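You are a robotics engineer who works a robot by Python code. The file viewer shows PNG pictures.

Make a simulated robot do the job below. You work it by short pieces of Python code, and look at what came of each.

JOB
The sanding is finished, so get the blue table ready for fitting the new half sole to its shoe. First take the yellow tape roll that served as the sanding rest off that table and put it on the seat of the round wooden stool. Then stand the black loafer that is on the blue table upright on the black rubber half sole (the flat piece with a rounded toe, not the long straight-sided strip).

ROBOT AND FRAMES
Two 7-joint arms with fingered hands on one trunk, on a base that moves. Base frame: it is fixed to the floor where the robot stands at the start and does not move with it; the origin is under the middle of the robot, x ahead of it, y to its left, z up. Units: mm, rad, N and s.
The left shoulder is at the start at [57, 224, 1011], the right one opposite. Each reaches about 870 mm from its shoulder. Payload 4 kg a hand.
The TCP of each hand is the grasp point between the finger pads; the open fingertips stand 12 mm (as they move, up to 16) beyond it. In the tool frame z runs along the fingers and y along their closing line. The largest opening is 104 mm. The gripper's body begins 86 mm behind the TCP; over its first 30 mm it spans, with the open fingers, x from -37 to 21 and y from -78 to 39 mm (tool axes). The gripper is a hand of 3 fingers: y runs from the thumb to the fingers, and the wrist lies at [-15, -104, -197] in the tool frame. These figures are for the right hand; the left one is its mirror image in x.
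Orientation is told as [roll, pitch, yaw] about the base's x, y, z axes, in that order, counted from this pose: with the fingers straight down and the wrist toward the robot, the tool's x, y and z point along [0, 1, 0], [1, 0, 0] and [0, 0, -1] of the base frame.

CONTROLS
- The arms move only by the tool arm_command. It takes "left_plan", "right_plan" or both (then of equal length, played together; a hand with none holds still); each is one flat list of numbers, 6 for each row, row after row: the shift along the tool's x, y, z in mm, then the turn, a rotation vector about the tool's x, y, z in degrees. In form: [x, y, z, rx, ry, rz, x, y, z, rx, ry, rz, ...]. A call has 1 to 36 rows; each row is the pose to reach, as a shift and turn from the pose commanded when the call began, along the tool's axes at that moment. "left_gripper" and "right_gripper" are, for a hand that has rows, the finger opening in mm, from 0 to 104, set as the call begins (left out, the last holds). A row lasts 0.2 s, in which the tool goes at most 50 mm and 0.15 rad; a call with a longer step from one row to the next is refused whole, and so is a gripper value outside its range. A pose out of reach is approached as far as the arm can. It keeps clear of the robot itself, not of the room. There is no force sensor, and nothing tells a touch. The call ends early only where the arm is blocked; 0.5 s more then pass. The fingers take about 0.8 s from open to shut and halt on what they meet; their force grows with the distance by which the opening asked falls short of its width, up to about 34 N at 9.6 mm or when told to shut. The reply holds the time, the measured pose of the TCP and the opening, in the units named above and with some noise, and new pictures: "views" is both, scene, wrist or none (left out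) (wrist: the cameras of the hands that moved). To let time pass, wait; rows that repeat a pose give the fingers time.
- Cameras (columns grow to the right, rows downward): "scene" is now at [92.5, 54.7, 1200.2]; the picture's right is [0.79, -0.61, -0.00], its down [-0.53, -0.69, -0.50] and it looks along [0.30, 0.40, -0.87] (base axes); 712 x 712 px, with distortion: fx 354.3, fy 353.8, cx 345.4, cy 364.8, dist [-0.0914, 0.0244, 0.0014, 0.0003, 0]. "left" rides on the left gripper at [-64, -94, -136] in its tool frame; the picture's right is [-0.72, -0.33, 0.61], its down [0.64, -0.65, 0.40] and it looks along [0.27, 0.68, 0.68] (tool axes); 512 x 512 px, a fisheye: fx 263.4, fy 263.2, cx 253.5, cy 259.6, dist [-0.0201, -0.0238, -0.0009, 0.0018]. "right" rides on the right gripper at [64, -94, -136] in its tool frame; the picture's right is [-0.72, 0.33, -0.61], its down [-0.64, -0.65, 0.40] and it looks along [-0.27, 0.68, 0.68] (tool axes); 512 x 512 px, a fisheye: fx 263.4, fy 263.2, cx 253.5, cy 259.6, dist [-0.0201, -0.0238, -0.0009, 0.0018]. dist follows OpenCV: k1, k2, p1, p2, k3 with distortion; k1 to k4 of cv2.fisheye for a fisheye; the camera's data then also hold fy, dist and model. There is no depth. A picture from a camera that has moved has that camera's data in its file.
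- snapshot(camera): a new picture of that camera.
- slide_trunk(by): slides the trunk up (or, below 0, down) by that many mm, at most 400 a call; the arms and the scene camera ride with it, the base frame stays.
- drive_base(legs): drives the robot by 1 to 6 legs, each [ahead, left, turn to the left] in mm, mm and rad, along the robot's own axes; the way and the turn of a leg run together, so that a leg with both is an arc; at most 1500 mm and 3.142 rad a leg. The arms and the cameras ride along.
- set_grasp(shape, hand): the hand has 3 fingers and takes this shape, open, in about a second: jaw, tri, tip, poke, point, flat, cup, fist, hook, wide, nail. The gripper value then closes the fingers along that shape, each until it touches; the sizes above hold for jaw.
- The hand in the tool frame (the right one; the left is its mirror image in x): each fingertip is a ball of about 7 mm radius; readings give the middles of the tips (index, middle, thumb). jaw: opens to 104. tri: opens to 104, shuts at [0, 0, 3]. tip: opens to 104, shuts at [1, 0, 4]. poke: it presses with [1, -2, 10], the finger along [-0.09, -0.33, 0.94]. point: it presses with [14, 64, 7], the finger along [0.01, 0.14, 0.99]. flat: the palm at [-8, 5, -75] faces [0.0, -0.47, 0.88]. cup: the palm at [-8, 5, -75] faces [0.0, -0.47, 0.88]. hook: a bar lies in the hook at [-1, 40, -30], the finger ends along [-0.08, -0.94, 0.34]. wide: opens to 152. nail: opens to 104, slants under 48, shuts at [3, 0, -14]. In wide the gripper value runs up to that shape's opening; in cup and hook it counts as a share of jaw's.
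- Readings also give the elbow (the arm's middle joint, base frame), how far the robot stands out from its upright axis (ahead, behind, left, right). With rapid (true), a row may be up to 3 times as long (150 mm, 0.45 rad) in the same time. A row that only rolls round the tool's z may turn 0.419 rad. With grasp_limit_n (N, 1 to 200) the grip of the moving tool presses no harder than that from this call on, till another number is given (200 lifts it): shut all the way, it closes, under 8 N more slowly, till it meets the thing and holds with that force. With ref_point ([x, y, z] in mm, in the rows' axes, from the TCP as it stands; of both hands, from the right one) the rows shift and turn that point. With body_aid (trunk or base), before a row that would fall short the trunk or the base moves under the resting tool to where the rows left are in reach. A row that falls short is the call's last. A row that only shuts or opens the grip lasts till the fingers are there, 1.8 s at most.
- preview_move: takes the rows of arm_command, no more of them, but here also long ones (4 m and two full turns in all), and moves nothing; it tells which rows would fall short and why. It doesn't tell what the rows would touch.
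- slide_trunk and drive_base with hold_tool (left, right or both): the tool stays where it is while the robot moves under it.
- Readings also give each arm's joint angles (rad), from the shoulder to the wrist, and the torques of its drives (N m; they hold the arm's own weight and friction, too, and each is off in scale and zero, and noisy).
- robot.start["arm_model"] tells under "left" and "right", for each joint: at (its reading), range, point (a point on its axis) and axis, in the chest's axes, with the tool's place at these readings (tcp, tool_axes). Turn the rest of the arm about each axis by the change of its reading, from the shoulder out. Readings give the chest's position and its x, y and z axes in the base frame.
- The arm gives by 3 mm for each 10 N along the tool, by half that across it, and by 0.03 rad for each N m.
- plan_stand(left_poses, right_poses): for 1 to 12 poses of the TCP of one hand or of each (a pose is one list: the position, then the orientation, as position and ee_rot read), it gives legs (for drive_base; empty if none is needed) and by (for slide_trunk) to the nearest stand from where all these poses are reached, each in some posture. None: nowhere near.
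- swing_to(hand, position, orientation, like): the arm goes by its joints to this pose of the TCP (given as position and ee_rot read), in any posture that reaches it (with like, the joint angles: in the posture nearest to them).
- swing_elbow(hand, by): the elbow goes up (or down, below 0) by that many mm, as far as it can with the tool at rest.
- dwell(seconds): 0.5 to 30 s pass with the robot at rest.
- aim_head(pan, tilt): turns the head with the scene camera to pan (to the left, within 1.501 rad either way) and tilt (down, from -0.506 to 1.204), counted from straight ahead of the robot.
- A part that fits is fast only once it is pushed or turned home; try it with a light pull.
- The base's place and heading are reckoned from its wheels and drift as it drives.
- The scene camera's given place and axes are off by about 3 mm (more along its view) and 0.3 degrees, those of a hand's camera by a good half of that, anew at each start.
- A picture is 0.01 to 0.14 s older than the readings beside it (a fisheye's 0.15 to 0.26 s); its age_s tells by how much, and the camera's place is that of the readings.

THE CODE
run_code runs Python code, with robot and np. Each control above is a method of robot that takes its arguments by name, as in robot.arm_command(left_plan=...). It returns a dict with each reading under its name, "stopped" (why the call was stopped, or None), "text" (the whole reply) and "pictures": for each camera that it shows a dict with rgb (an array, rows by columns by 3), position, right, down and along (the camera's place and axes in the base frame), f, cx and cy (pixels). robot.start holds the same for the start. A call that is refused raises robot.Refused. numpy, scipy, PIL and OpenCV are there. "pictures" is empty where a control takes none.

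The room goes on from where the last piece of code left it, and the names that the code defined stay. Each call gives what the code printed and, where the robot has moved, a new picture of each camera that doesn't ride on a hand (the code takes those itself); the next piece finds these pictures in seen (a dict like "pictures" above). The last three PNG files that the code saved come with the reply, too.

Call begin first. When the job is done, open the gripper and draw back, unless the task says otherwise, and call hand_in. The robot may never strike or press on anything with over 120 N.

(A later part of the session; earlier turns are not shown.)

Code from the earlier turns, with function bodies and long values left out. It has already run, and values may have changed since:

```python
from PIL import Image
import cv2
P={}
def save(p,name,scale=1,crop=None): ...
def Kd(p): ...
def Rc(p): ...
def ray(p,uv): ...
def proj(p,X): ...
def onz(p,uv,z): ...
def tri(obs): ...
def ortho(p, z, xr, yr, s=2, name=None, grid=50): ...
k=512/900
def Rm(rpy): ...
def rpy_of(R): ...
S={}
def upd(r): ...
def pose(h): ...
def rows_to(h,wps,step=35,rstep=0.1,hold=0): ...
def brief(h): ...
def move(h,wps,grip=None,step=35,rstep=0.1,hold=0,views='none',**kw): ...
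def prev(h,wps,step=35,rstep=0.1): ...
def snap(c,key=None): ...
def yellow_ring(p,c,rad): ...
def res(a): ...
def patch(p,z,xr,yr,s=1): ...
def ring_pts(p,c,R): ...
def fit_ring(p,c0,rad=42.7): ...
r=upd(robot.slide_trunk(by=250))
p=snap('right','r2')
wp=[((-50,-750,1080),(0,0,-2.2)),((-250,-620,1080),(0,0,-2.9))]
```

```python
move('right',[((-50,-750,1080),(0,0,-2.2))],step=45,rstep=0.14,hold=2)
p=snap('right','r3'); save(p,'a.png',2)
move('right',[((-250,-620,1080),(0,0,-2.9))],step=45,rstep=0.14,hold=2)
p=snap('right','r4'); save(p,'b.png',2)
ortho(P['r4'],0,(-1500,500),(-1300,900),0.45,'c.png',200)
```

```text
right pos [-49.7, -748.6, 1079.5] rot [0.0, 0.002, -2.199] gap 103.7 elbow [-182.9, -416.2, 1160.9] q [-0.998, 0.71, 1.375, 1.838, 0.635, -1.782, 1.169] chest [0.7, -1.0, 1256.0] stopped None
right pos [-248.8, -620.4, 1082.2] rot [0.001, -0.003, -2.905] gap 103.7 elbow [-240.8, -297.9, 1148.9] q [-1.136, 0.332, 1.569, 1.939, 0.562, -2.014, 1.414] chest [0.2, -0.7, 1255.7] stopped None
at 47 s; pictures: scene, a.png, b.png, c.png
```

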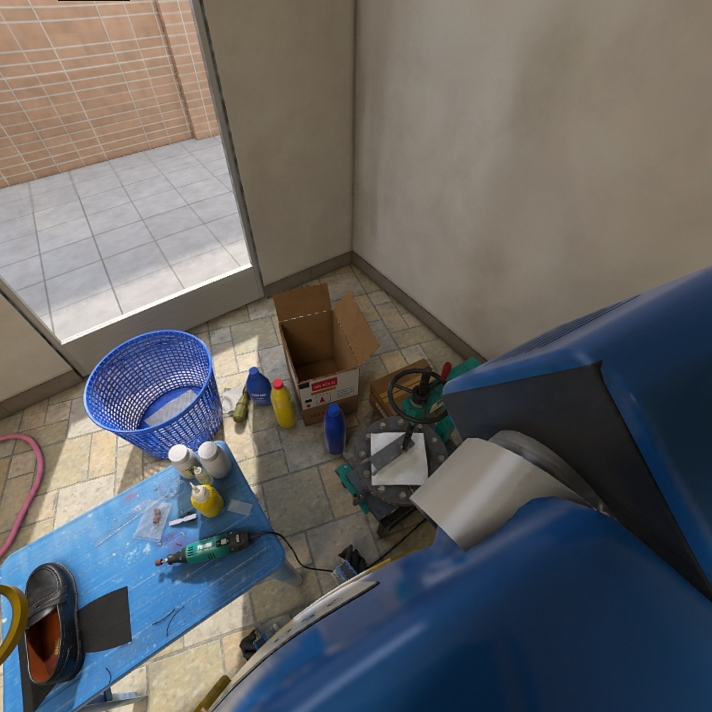

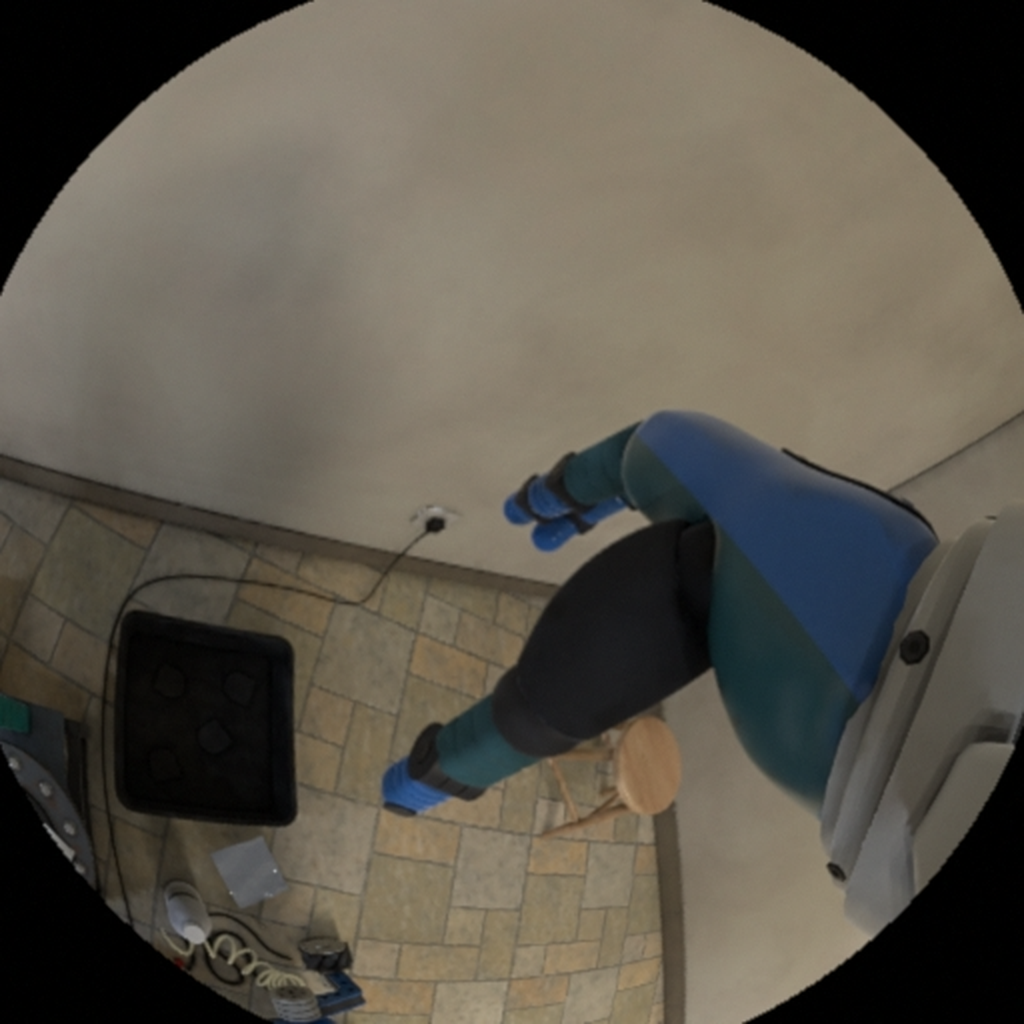

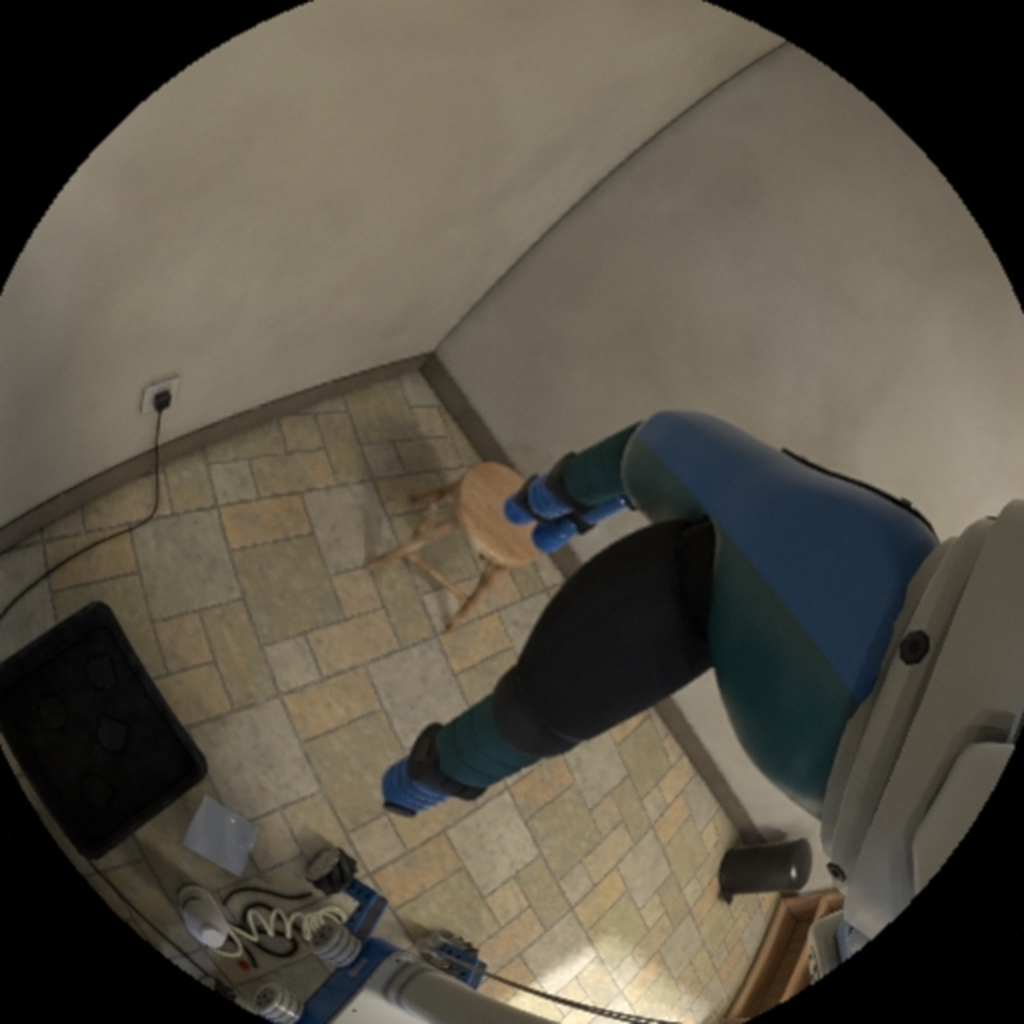

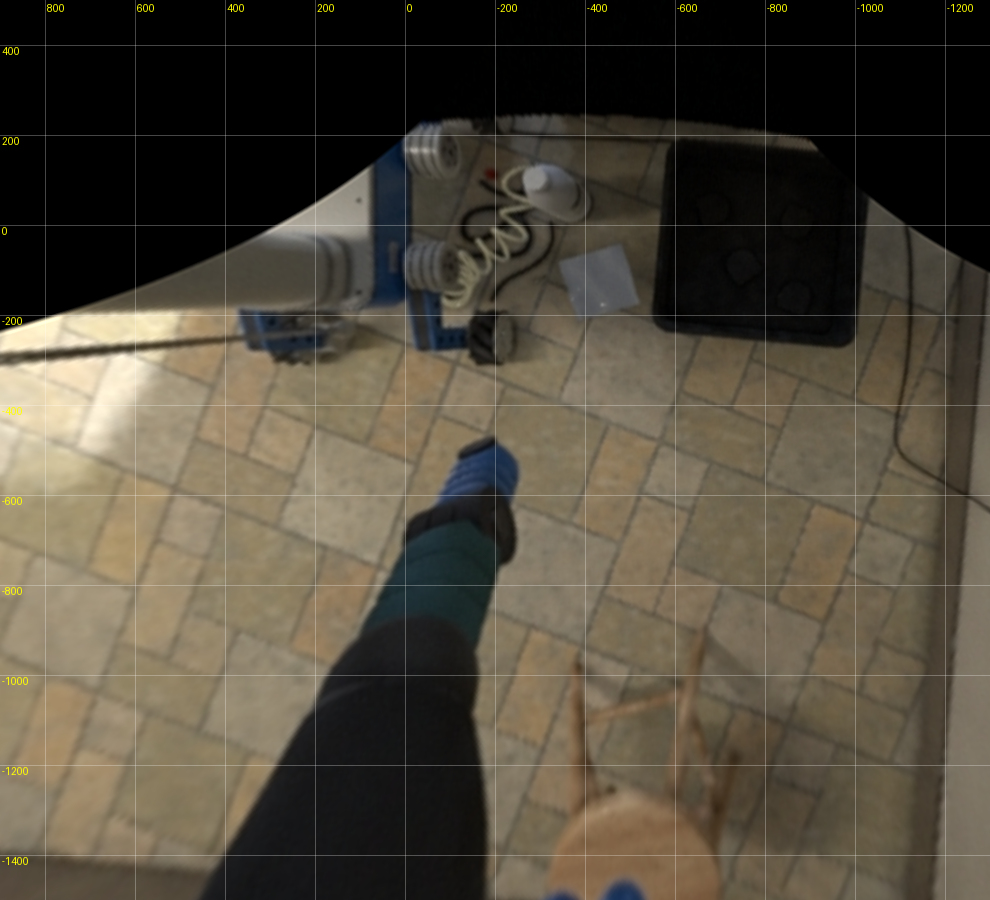

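```python
print('yellow string',onz(P['left0'],[(380*k,740*k),(460*k,855*k)],0), onz(P['l6'],[(210,450),(245,505)],0))
print('stool seat',tri([(P['r3'],(648/2,765/2)),(P['r4'],(503/2,515/2))]))
print('legs',onz(P['r4'],[(368/2,570/2),(446/2,630/2),(410/2,500/2)],0))
move('right',[((-50,-750,1080),(0,0,-2.2)),((250,-700,1080),(0,0,-1.4))],step=45,rstep=0.14)
move('right',[((480,-480,1060),(0,0,-0.6)),((480,-250,1020),(0,0,0))],step=45,rstep=0.14)
print(S['stands out'])
p=snap('left','l7'); save(p,'a.png',2)
ortho(P['left0'],0,(-400,900),(-100,1500),0.6,'b.png',100)
```

```text
yellow string [[ 4.63292188e+02  1.15125600e+03  0.00000000e+00]
 [ 1.10844501e+02  1.04570554e+03 -1.13686838e-13]] [[ 4.62234216e+02  1.16731216e+03  0.00000000e+00]
 [ 1.39641942e+02  1.08476672e+03 -1.13686838e-13]]
stool seat (array([-1085.2,  -548.7,   342.8]), [3.0, 3.0])
legs [[ -900.28682102  -649.51680673     0.        ]
 [ -970.52597083  -379.48027803     0.        ]
 [-1173.13019915  -731.34204173     0.        ]]
right pos [248.1, -697.3, 1079.0] rot [0.006, 0.001, -1.396] gap 103.7 elbow [-73.5, -500.2, 1169.8] q [-0.73, 1.059, 1.007, 1.967, 0.775, -1.635, 1.047] chest [0.6, -1.0, 1256.9] stopped None
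right pos [480.2, -252.7, 1019.4] rot [0.003, 0.004, -0.004] gap 103.7 elbow [180.4, -514.3, 1161.5] q [0.377, 1.222, -0.391, 2.346, 0.808, -1.41, 0.981] chest [0.9, -0.1, 1254.9] stopped None
[557.0, 309.0, 558.0, 590.0]
at 55 s; pictures: scene, a.png, b.png
```

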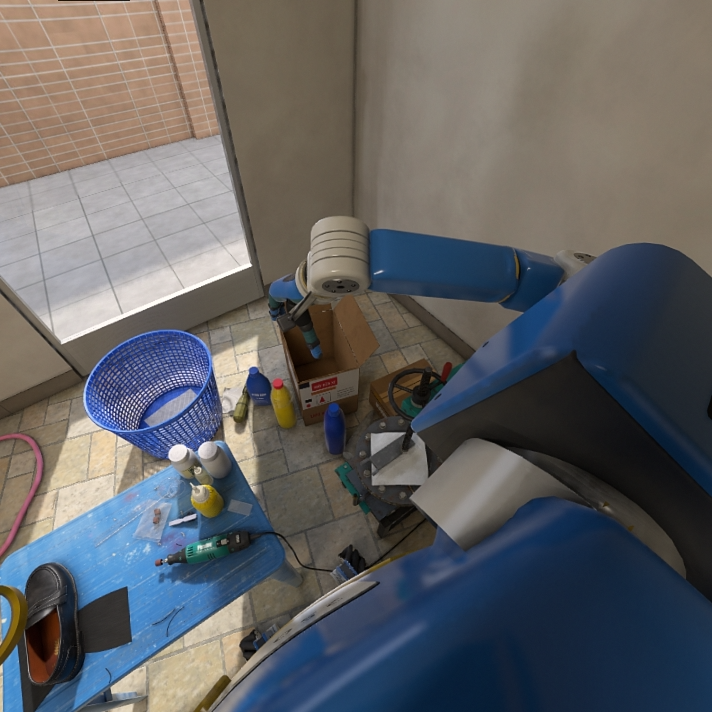

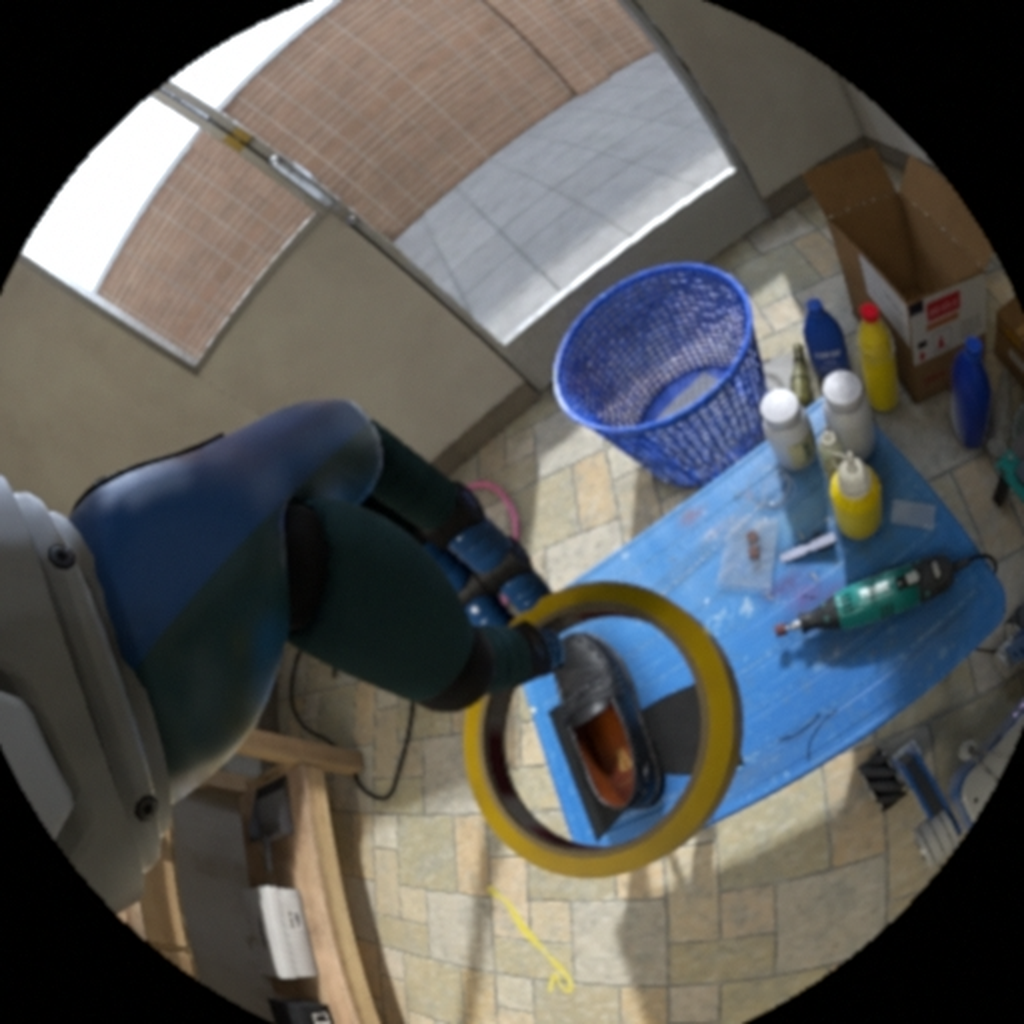

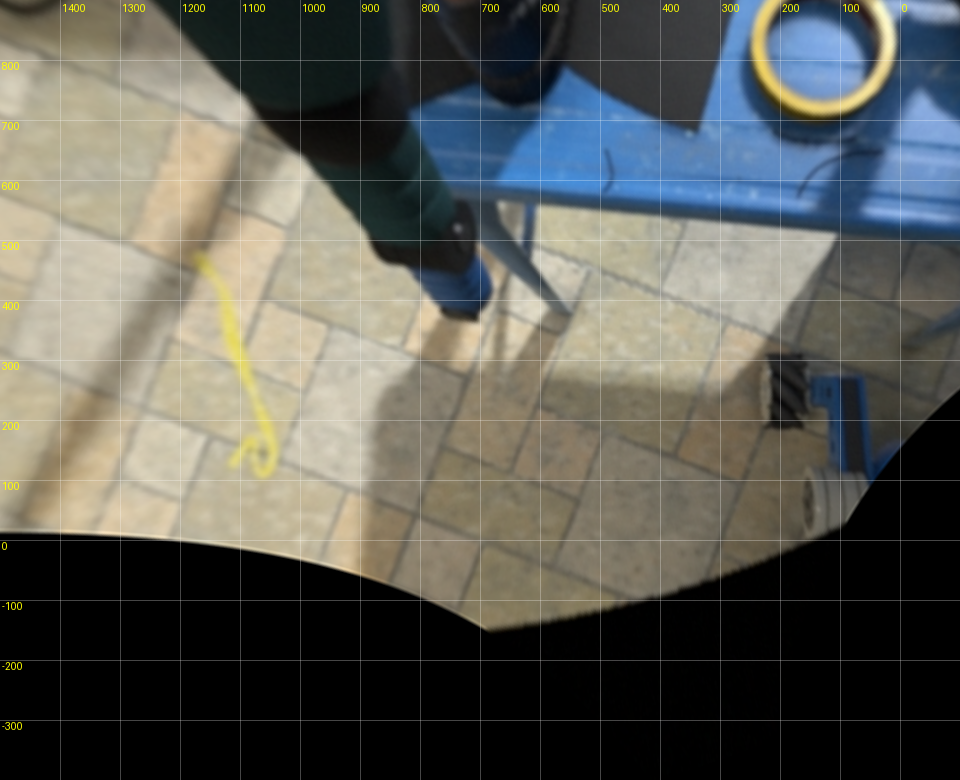

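```python
upd(robot.aim_head(pan=-0.5,tilt=1.15))
r=upd(robot.drive_base(legs=[[-45,70,0],[0,210,0]])); print(S['robot x, y, heading'],S['stopped'])
save(r['pictures']['scene'],'a.png')
r=upd(robot.drive_base(legs=[[-420,30,0]])); print(S['robot x, y, heading'],S['stopped']); brief('left')
P['s9']=r['pictures']['scene']
```

```text
[-40.3, 283.7, 0.0] None
[-461.4, 313.4, 0.001] None
left pos [-51.6, 590.4, 988.4] rot [-0.001, -0.003, -0.001] gap 3.2 elbow [-384.1, 791.9, 1057.2] q [-0.084, 0.906, 0.0, 2.512, 0.641, -1.539, 0.672] chest [-462.3, 314.0, 1255.5] stopped None
at 62 s; pictures: scene, a.png
```

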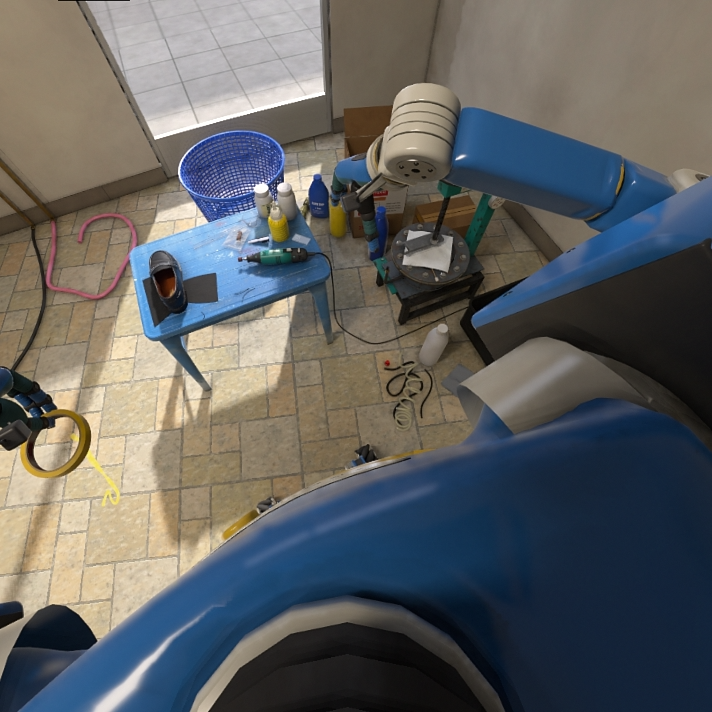

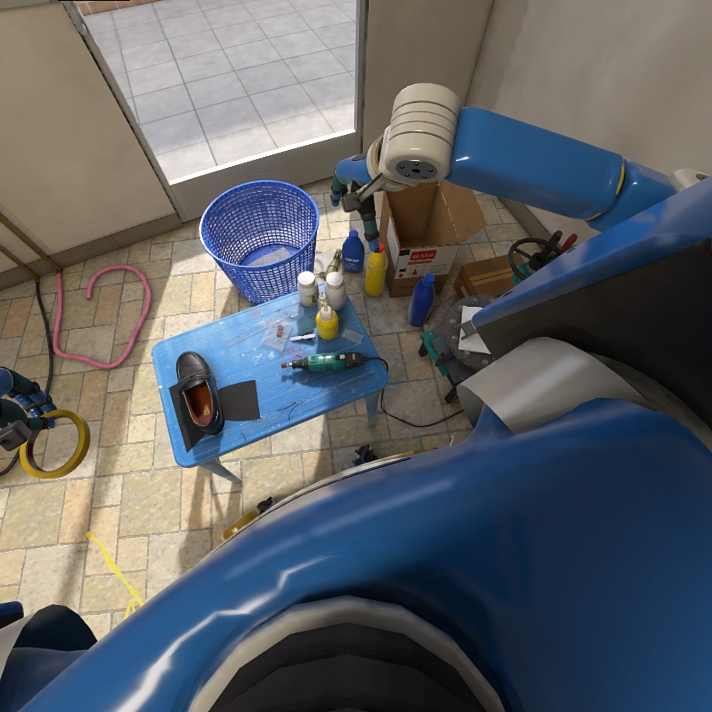

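```python
upd(robot.aim_head(pan=0.0,tilt=0.9))
r=upd(robot.drive_base(legs=[[0,0,-2.40]])); print(S['robot x, y, heading'],S['stopped']); brief('left')
P['s10']=r['pictures']['scene']
p=snap('left','l8'); save(p,'a.png',2)
```

```text
[-469.2, 313.0, -2.424] None
left pos [-594.8, -164.4, 991.0] rot [-0.002, -0.003, -2.429] gap 1.7 elbow [-211.7, -96.4, 1055.0] q [-0.084, 0.906, 0.0, 2.513, 0.641, -1.539, 0.672] chest [-466.5, 313.8, 1255.1] stopped None
at 70 s; pictures: scene, a.png
```

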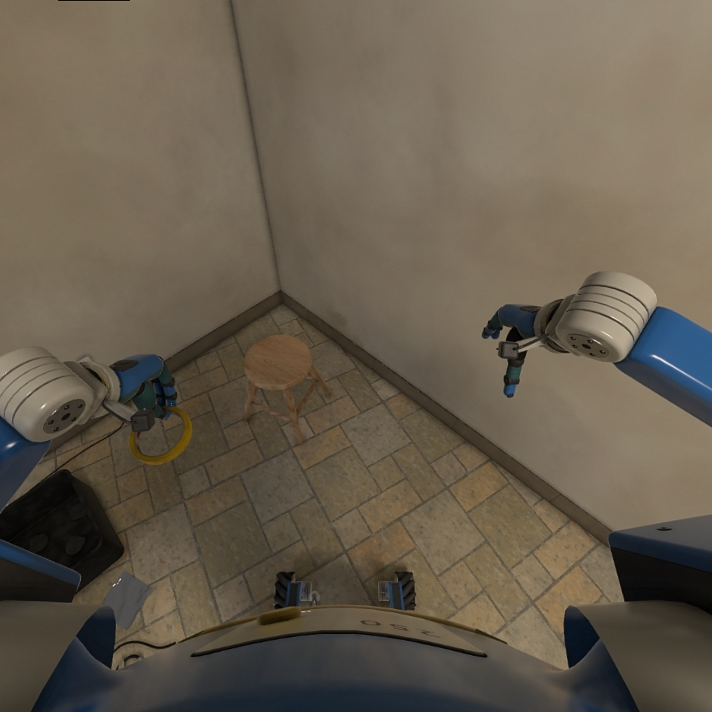

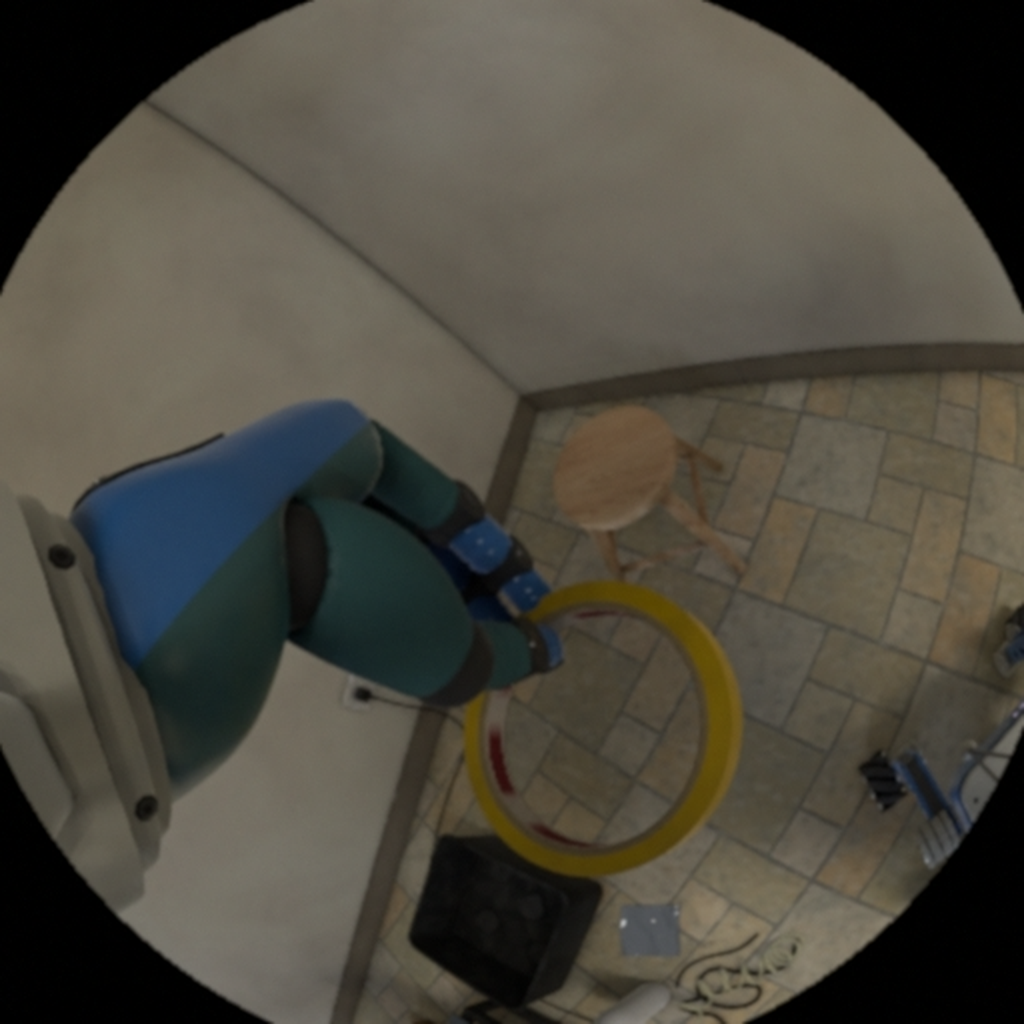

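```python
print('seat',tri([(P['s10'],(279,361)),(P['l8'],(616/2,466/2))]))
print('legs',onz(P['s10'],[(302,441),(247,422),(331,396)],0))
print('wall',onz(P['s10'],[(282,303),(500,463),(600,540),(180,370)],0))
print('tub',onz(P['s10'],[(122,560)],150),'coil',onz(P['s10'],[(175,645),(120,655)],0))
def leg_to(x,y,h):
    x0,y0,h0=S['robot x, y, heading']; d=np.array([x-x0,y-y0]); c,s=np.cos(h0),np.sin(h0)
    return [float(c*d[0]+s*d[1]),float(-s*d[0]+c*d[1]),float((h-h0+np.pi)%(2*np.pi)-np.pi)]
print(leg_to(-650,-50,-2.424))
```

```text
seat (array([-1068.9,  -562.3,   338.5]), [4.6, 4.6])
legs [[ -976.61406084  -385.80429351     0.        ]
 [ -874.96596329  -650.13877791     0.        ]
 [-1242.03192089  -449.9206769      0.        ]]
wall [[-1548.92859349 -1136.02721727     0.        ]
 [-1463.91896212   348.68028949     0.        ]
 [-1426.34449414   810.5912306      0.        ]
 [ -837.50142116 -1165.26356523     0.        ]]
tub [[-204.46327754 -469.18638105  150.        ]] coil [[-151.77626298 -173.00281793    0.        ]
 [  -9.47415168 -287.26142491    0.        ]]
[374.9120426551268, 154.59172122775647, 0.0]
at 70 s; pictures: none, as the robot has not moved
```

```python
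r=upd(robot.drive_base(legs=[leg_to(-650,-50,-2.424)])); print(S['robot x, y, heading'],S['stopped']); brief('left'); brief('right')
P['s11']=r['pictures']['scene']
p=snap('left','l9'); save(p,'a.png',2)
p=snap('right','r5'); save(p,'b.png',2)
```

```text
[-642.5, -43.5, -2.426] None
left pos [-772.7, -525.7, 990.2] rot [-0.004, -0.004, -2.429] gap 2.1 elbow [-390.1, -457.8, 1060.0] q [-0.086, 0.906, 0.002, 2.513, 0.641, -1.539, 0.672] chest [-644.7, -49.1, 1255.7] stopped None
right pos [-1172.7, -171.6, 1020.2] rot [-0.001, 0.003, -2.431] gap 103.7 elbow [-1117.8, 225.6, 1162.2] q [0.382, 1.22, -0.394, 2.346, 0.806, -1.414, 0.981] chest [-644.7, -49.1, 1255.7] stopped None
at 73 s; pictures: scene, a.png, b.png
```

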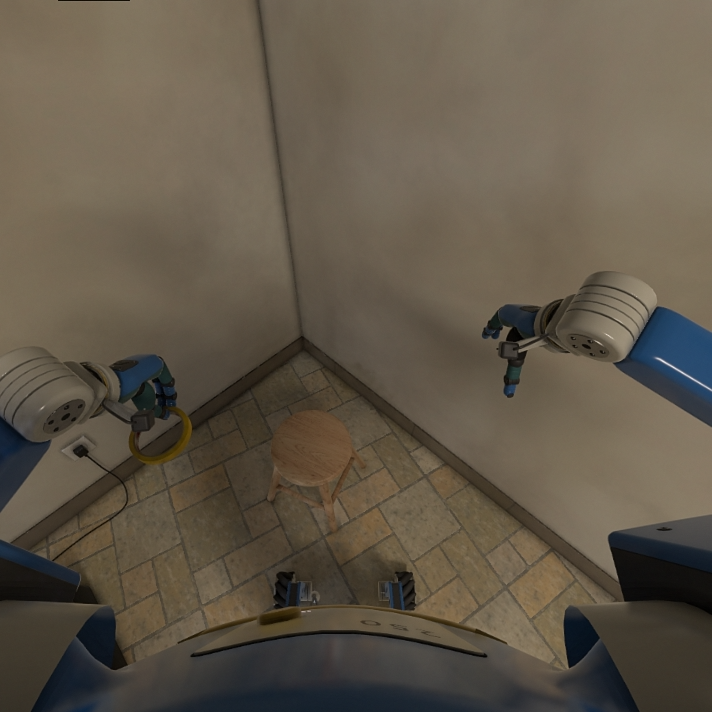

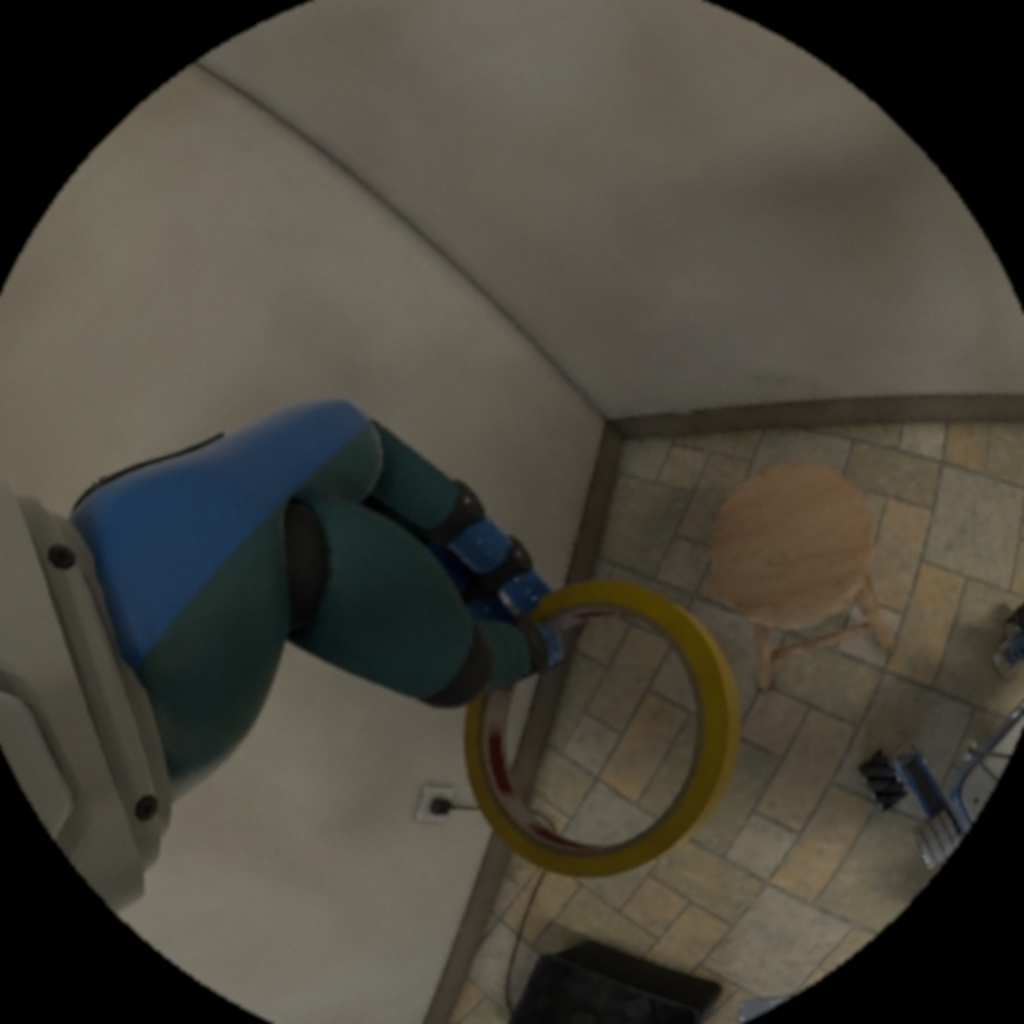

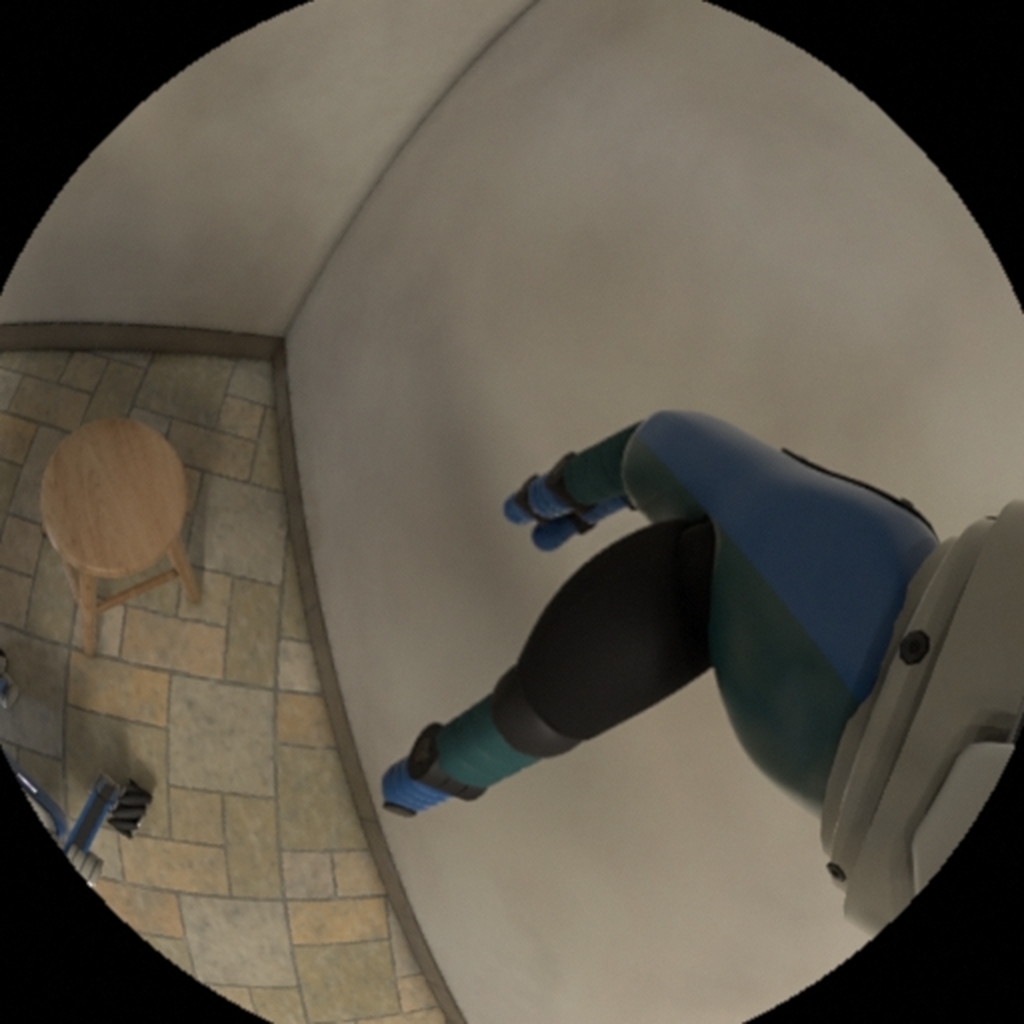

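```python
print('seat',tri([(P['s11'],(312,447)),(P['l9'],(793/2,545/2)),(P['r5'],(115/2,496/2))]))
upd(robot.slide_trunk(by=-300)); upd(robot.slide_trunk(by=-180)); brief('left'); brief('right')
yaw=-2.429
c=np.array([-1072,-562,0.]); ah=np.array([np.cos(yaw),np.sin(yaw),0])
tcp=c+43*ah
prev('left',[(tcp+[0,0,480],(0,0,yaw)),(tcp+[0,0,350],None)])
P['s12']=snap('scene'); p=snap('left','l10'); save(p,'a.png',2); p=snap('right','r6'); save(p,'b.png',2)
```

```text
seat (array([-1066.3,  -560.6,   332. ]), [4.0, 6.0, 2.6])
left pos [-773.7, -525.4, 510.6] rot [-0.002, -0.003, -2.429] gap 2.6 elbow [-389.0, -456.6, 581.9] q [-0.086, 0.904, -0.002, 2.512, 0.635, -1.536, 0.67] chest [-646.4, -47.5, 777.1] stopped None
right pos [-1171.5, -170.9, 539.4] rot [0.001, 0.003, -2.431] gap 103.7 elbow [-1113.0, 227.8, 680.3] q [0.379, 1.218, -0.394, 2.346, 0.801, -1.412, 0.981] chest [-646.4, -47.5, 777.1] stopped None
every row is in reach
left fingertips at the last pose, as now bent (base frame): [[-1113.0, -590.0, 347.0], [-1101.0, -603.0, 347.0], [-1097.0, -584.0, 347.0]]
at 80 s; pictures: scene, a.png, b.png
```

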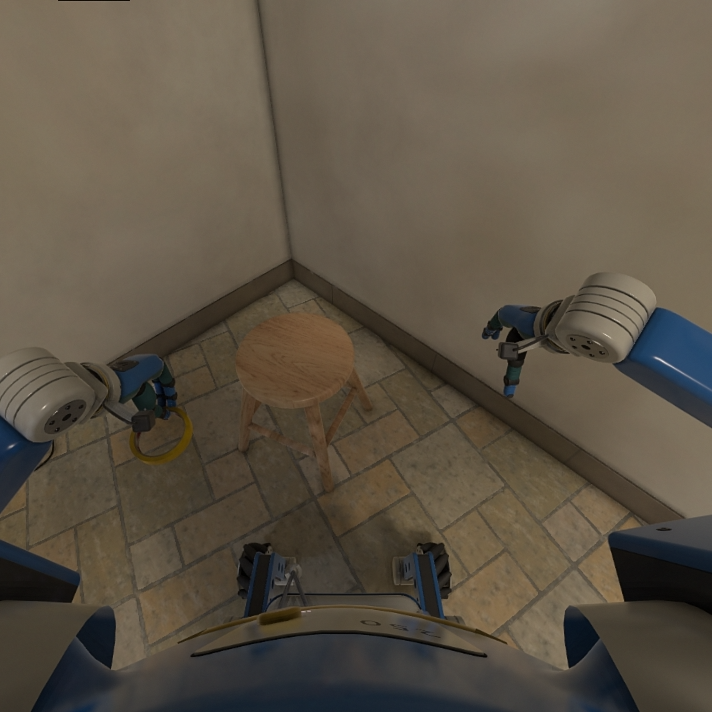

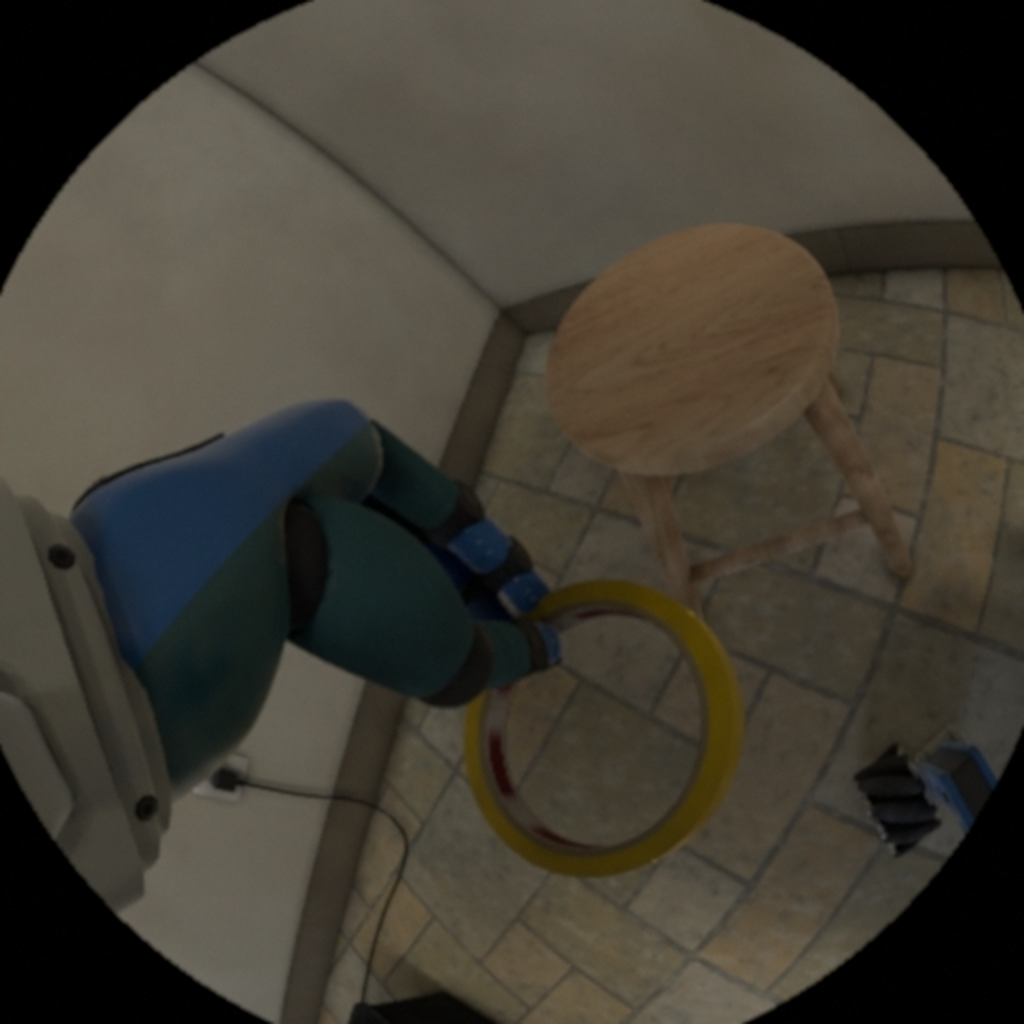

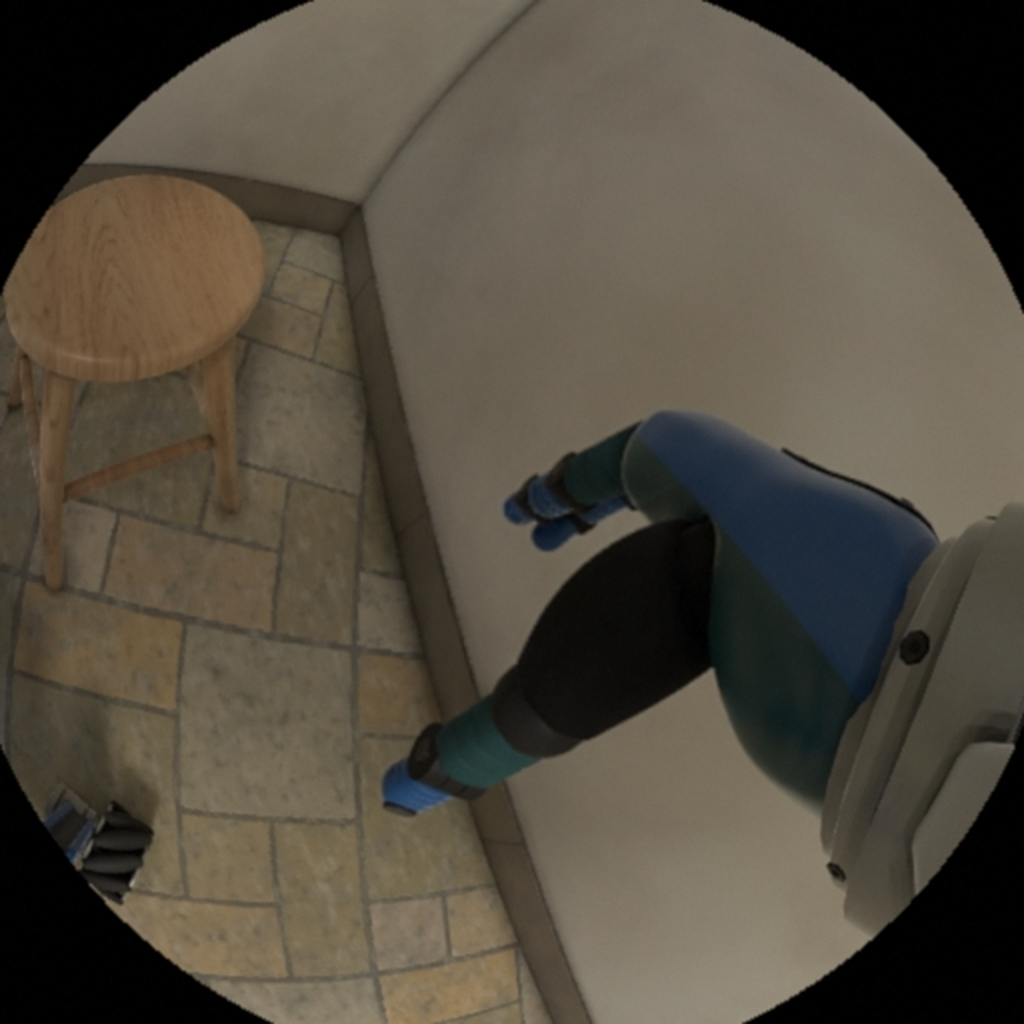

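```python
move('left',[(tcp+[0,0,440],(0,0,yaw))],step=30,hold=2)
p=snap('left','l11'); save(p,'b.png',2)
xr=(-1150,-990); yr=(-640,-480)
for a,b in [('l10','r6'),('l10','s12'),('r6','s12')]:
    zs=np.arange(320,370,1.); sc=[(patch(P[a],z,xr,yr)*patch(P[b],z,xr,yr)).mean() for z in zs]
    print(a,b,zs[np.argmax(sc)],round(max(sc),2))
I=Image.new('RGB',(1200,1200))
for i,k_ in enumerate(['l10','r6','s12','l11']): I.paste(ortho(P[k_],345,(-1270,-870),(-760,-360),1.5,None,50),(600*(i%2),600*(i//2)))
I.save('a.png')
```

```text
left pos [-1106.2, -592.1, 439.4] rot [-0.002, -0.003, -2.429] gap 2.6 elbow [-702.0, -485.0, 585.6] q [0.782, 0.37, -0.52, 1.316, 0.335, -1.269, 0.625] chest [-647.9, -47.1, 778.7] stopped None
l10 r6 359.0 0.71
l10 s12 354.0 0.38
r6 s12 369.0 0.17
at 84 s; pictures: scene, b.png, a.png
```

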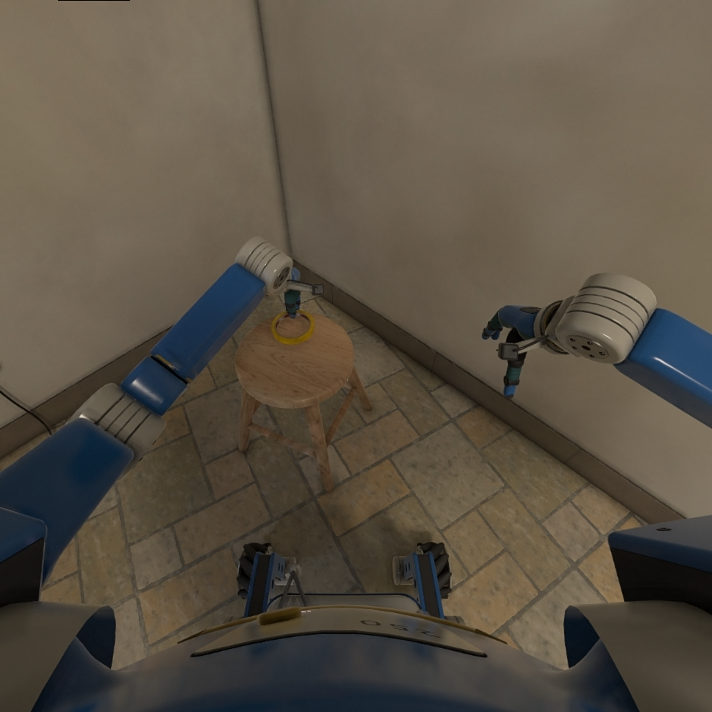

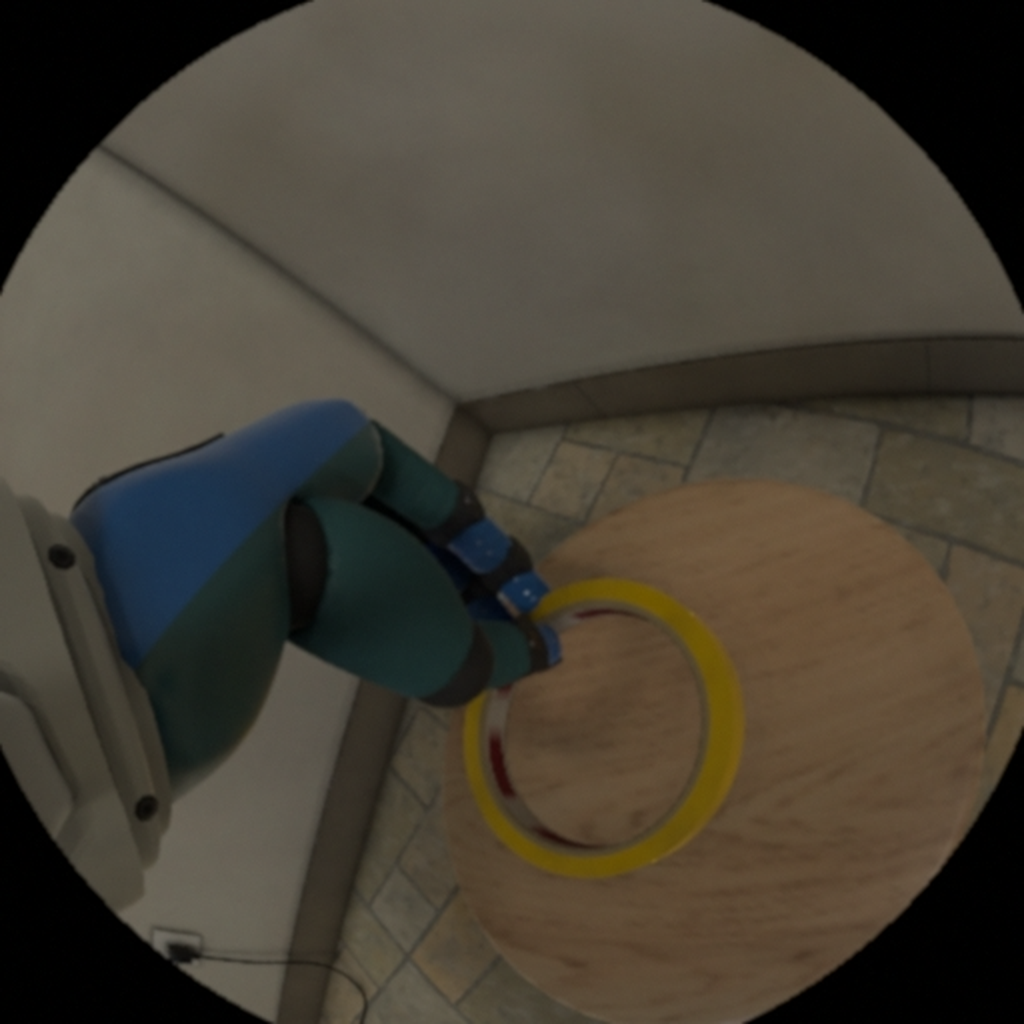

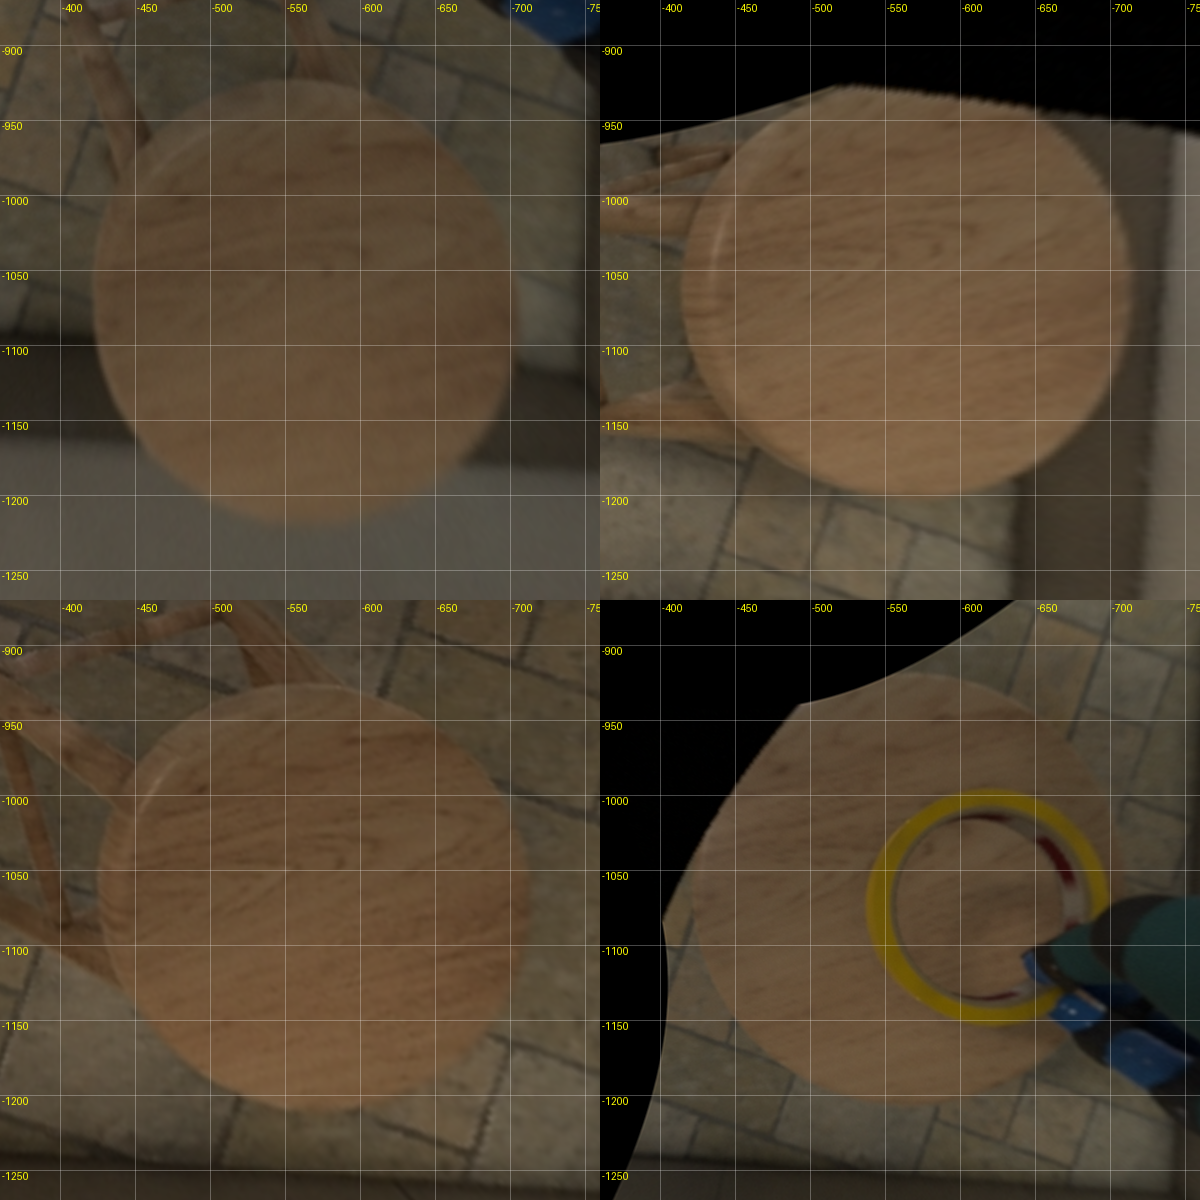

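```python
c=np.array([-1063,-561,0.]); tcp=c+43*ah
move('left',[(tcp+[-30,50,405],(0,0,yaw))],step=20,hold=3)
p=snap('left','l12')
move('left',[(tcp+[0,0,400],(0,0,yaw))],step=20,hold=3)
p=snap('left','l13'); save(p,'b.png',2)
def patch2(p,z,xr,yr,s=1):
    g=np.array(ortho(p,z,xr,yr,s,None,0).convert('L')).astype(np.float32)
    g=cv2.GaussianBlur(g,(0,0),1.2)-cv2.GaussianBlur(g,(0,0),6); return g[6:-6,6:-6]
def best(a,b,xr,yr,zs):
    out=[]
    for z in zs:
        A=patch2(P[a],z,xr,yr);B=patch2(P[b],z,xr,yr)
        m=cv2.matchTemplate(A,B[2:-2,2:-2],cv2.TM_CCOEFF_NORMED); out.append((m[2,2],m.max()))
    out=np.array(out); i=out[:,0].argmax(); return zs[i],out[i].round(2)
zs=np.arange(345,372,0.5)
for a,b in [('l11','l10'),('l11','r6'),('l13','l10'),('l13','r6'),('l13','l11'),('l12','l11'),('l12','l13'),('l12','l10')]:
    print(a,b,best(a,b,(-1030,-960),(-560,-480),zs),best(a,b,(-1010,-950),(-620,-520),zs))
pp,RR=pose('left'); print(pp,fit_ring(P['l13'],pp-43*ah))
```

```text
left pos [-1124.3, -538.5, 405.8] rot [0.002, 0.003, -2.426] gap 3.3 elbow [-717.5, -456.7, 569.7] q [0.754, 0.271, -0.586, 1.295, 0.23, -1.257, 0.716] chest [-648.0, -46.9, 778.7] stopped None
left pos [-1093.9, -589.5, 400.2] rot [0.002, 0.001, -2.426] gap 3.3 elbow [-687.5, -479.9, 571.0] q [0.728, 0.375, -0.555, 1.304, 0.318, -1.203, 0.646] chest [-645.8, -47.9, 775.3] stopped None
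l11 l10 (np.float64(358.5), array([0.77, 0.82], dtype=float32)) (np.float64(359.5), array([0.79, 0.84], dtype=float32))
l11 r6 (np.float64(354.5), array([0.89, 0.9 ], dtype=float32)) (np.float64(355.5), array([0.8 , 0.89], dtype=float32))
l13 l10 (np.float64(358.0), array([0.65, 0.65], dtype=float32)) (np.float64(359.0), array([0.77, 0.79], dtype=float32))
l13 r6 (np.float64(354.0), array([0.73, 0.73], dtype=float32)) (np.float64(354.5), array([0.76, 0.77], dtype=float32))
l13 l11 (np.float64(352.5), array([0.71, 0.78], dtype=float32)) (np.float64(362.0), array([0.85, 0.92], dtype=float32))
l12 l11 (np.float64(345.0), array([0.67, 0.91], dtype=float32)) (np.float64(347.0), array([0.65, 0.85], dtype=float32))
l12 l13 (np.float64(348.5), array([0.6 , 0.74], dtype=float32)) (np.float64(359.5), array([0.69, 0.9 ], dtype=float32))
l12 l10 (np.float64(357.5), array([0.35, 0.42], dtype=float32)) (np.float64(357.5), array([0.78, 0.84], dtype=float32))
numpy/_core/_methods.py:222: RuntimeWarning: Degrees of freedom <= 0 for slice
  ret = _var(a, axis=axis, dtype=dtype, out=out, ddof=ddof,
numpy/_core/_methods.py:180: RuntimeWarning: invalid value encountered in divide
  arrmean = um.true_divide(arrmean, div, out=arrmean,
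numpy/_core/_methods.py:214: RuntimeWarning: invalid value encountered in scalar divide
  ret = ret.dtype.type(ret / rcount)
[-1093.9  -589.5   400.2] (array([-1061.36321795,  -561.38669685,   400.2       ,     0.        ,
           0.        ]), np.float64(nan), 0)
at 87 s; pictures: scene, b.png
```

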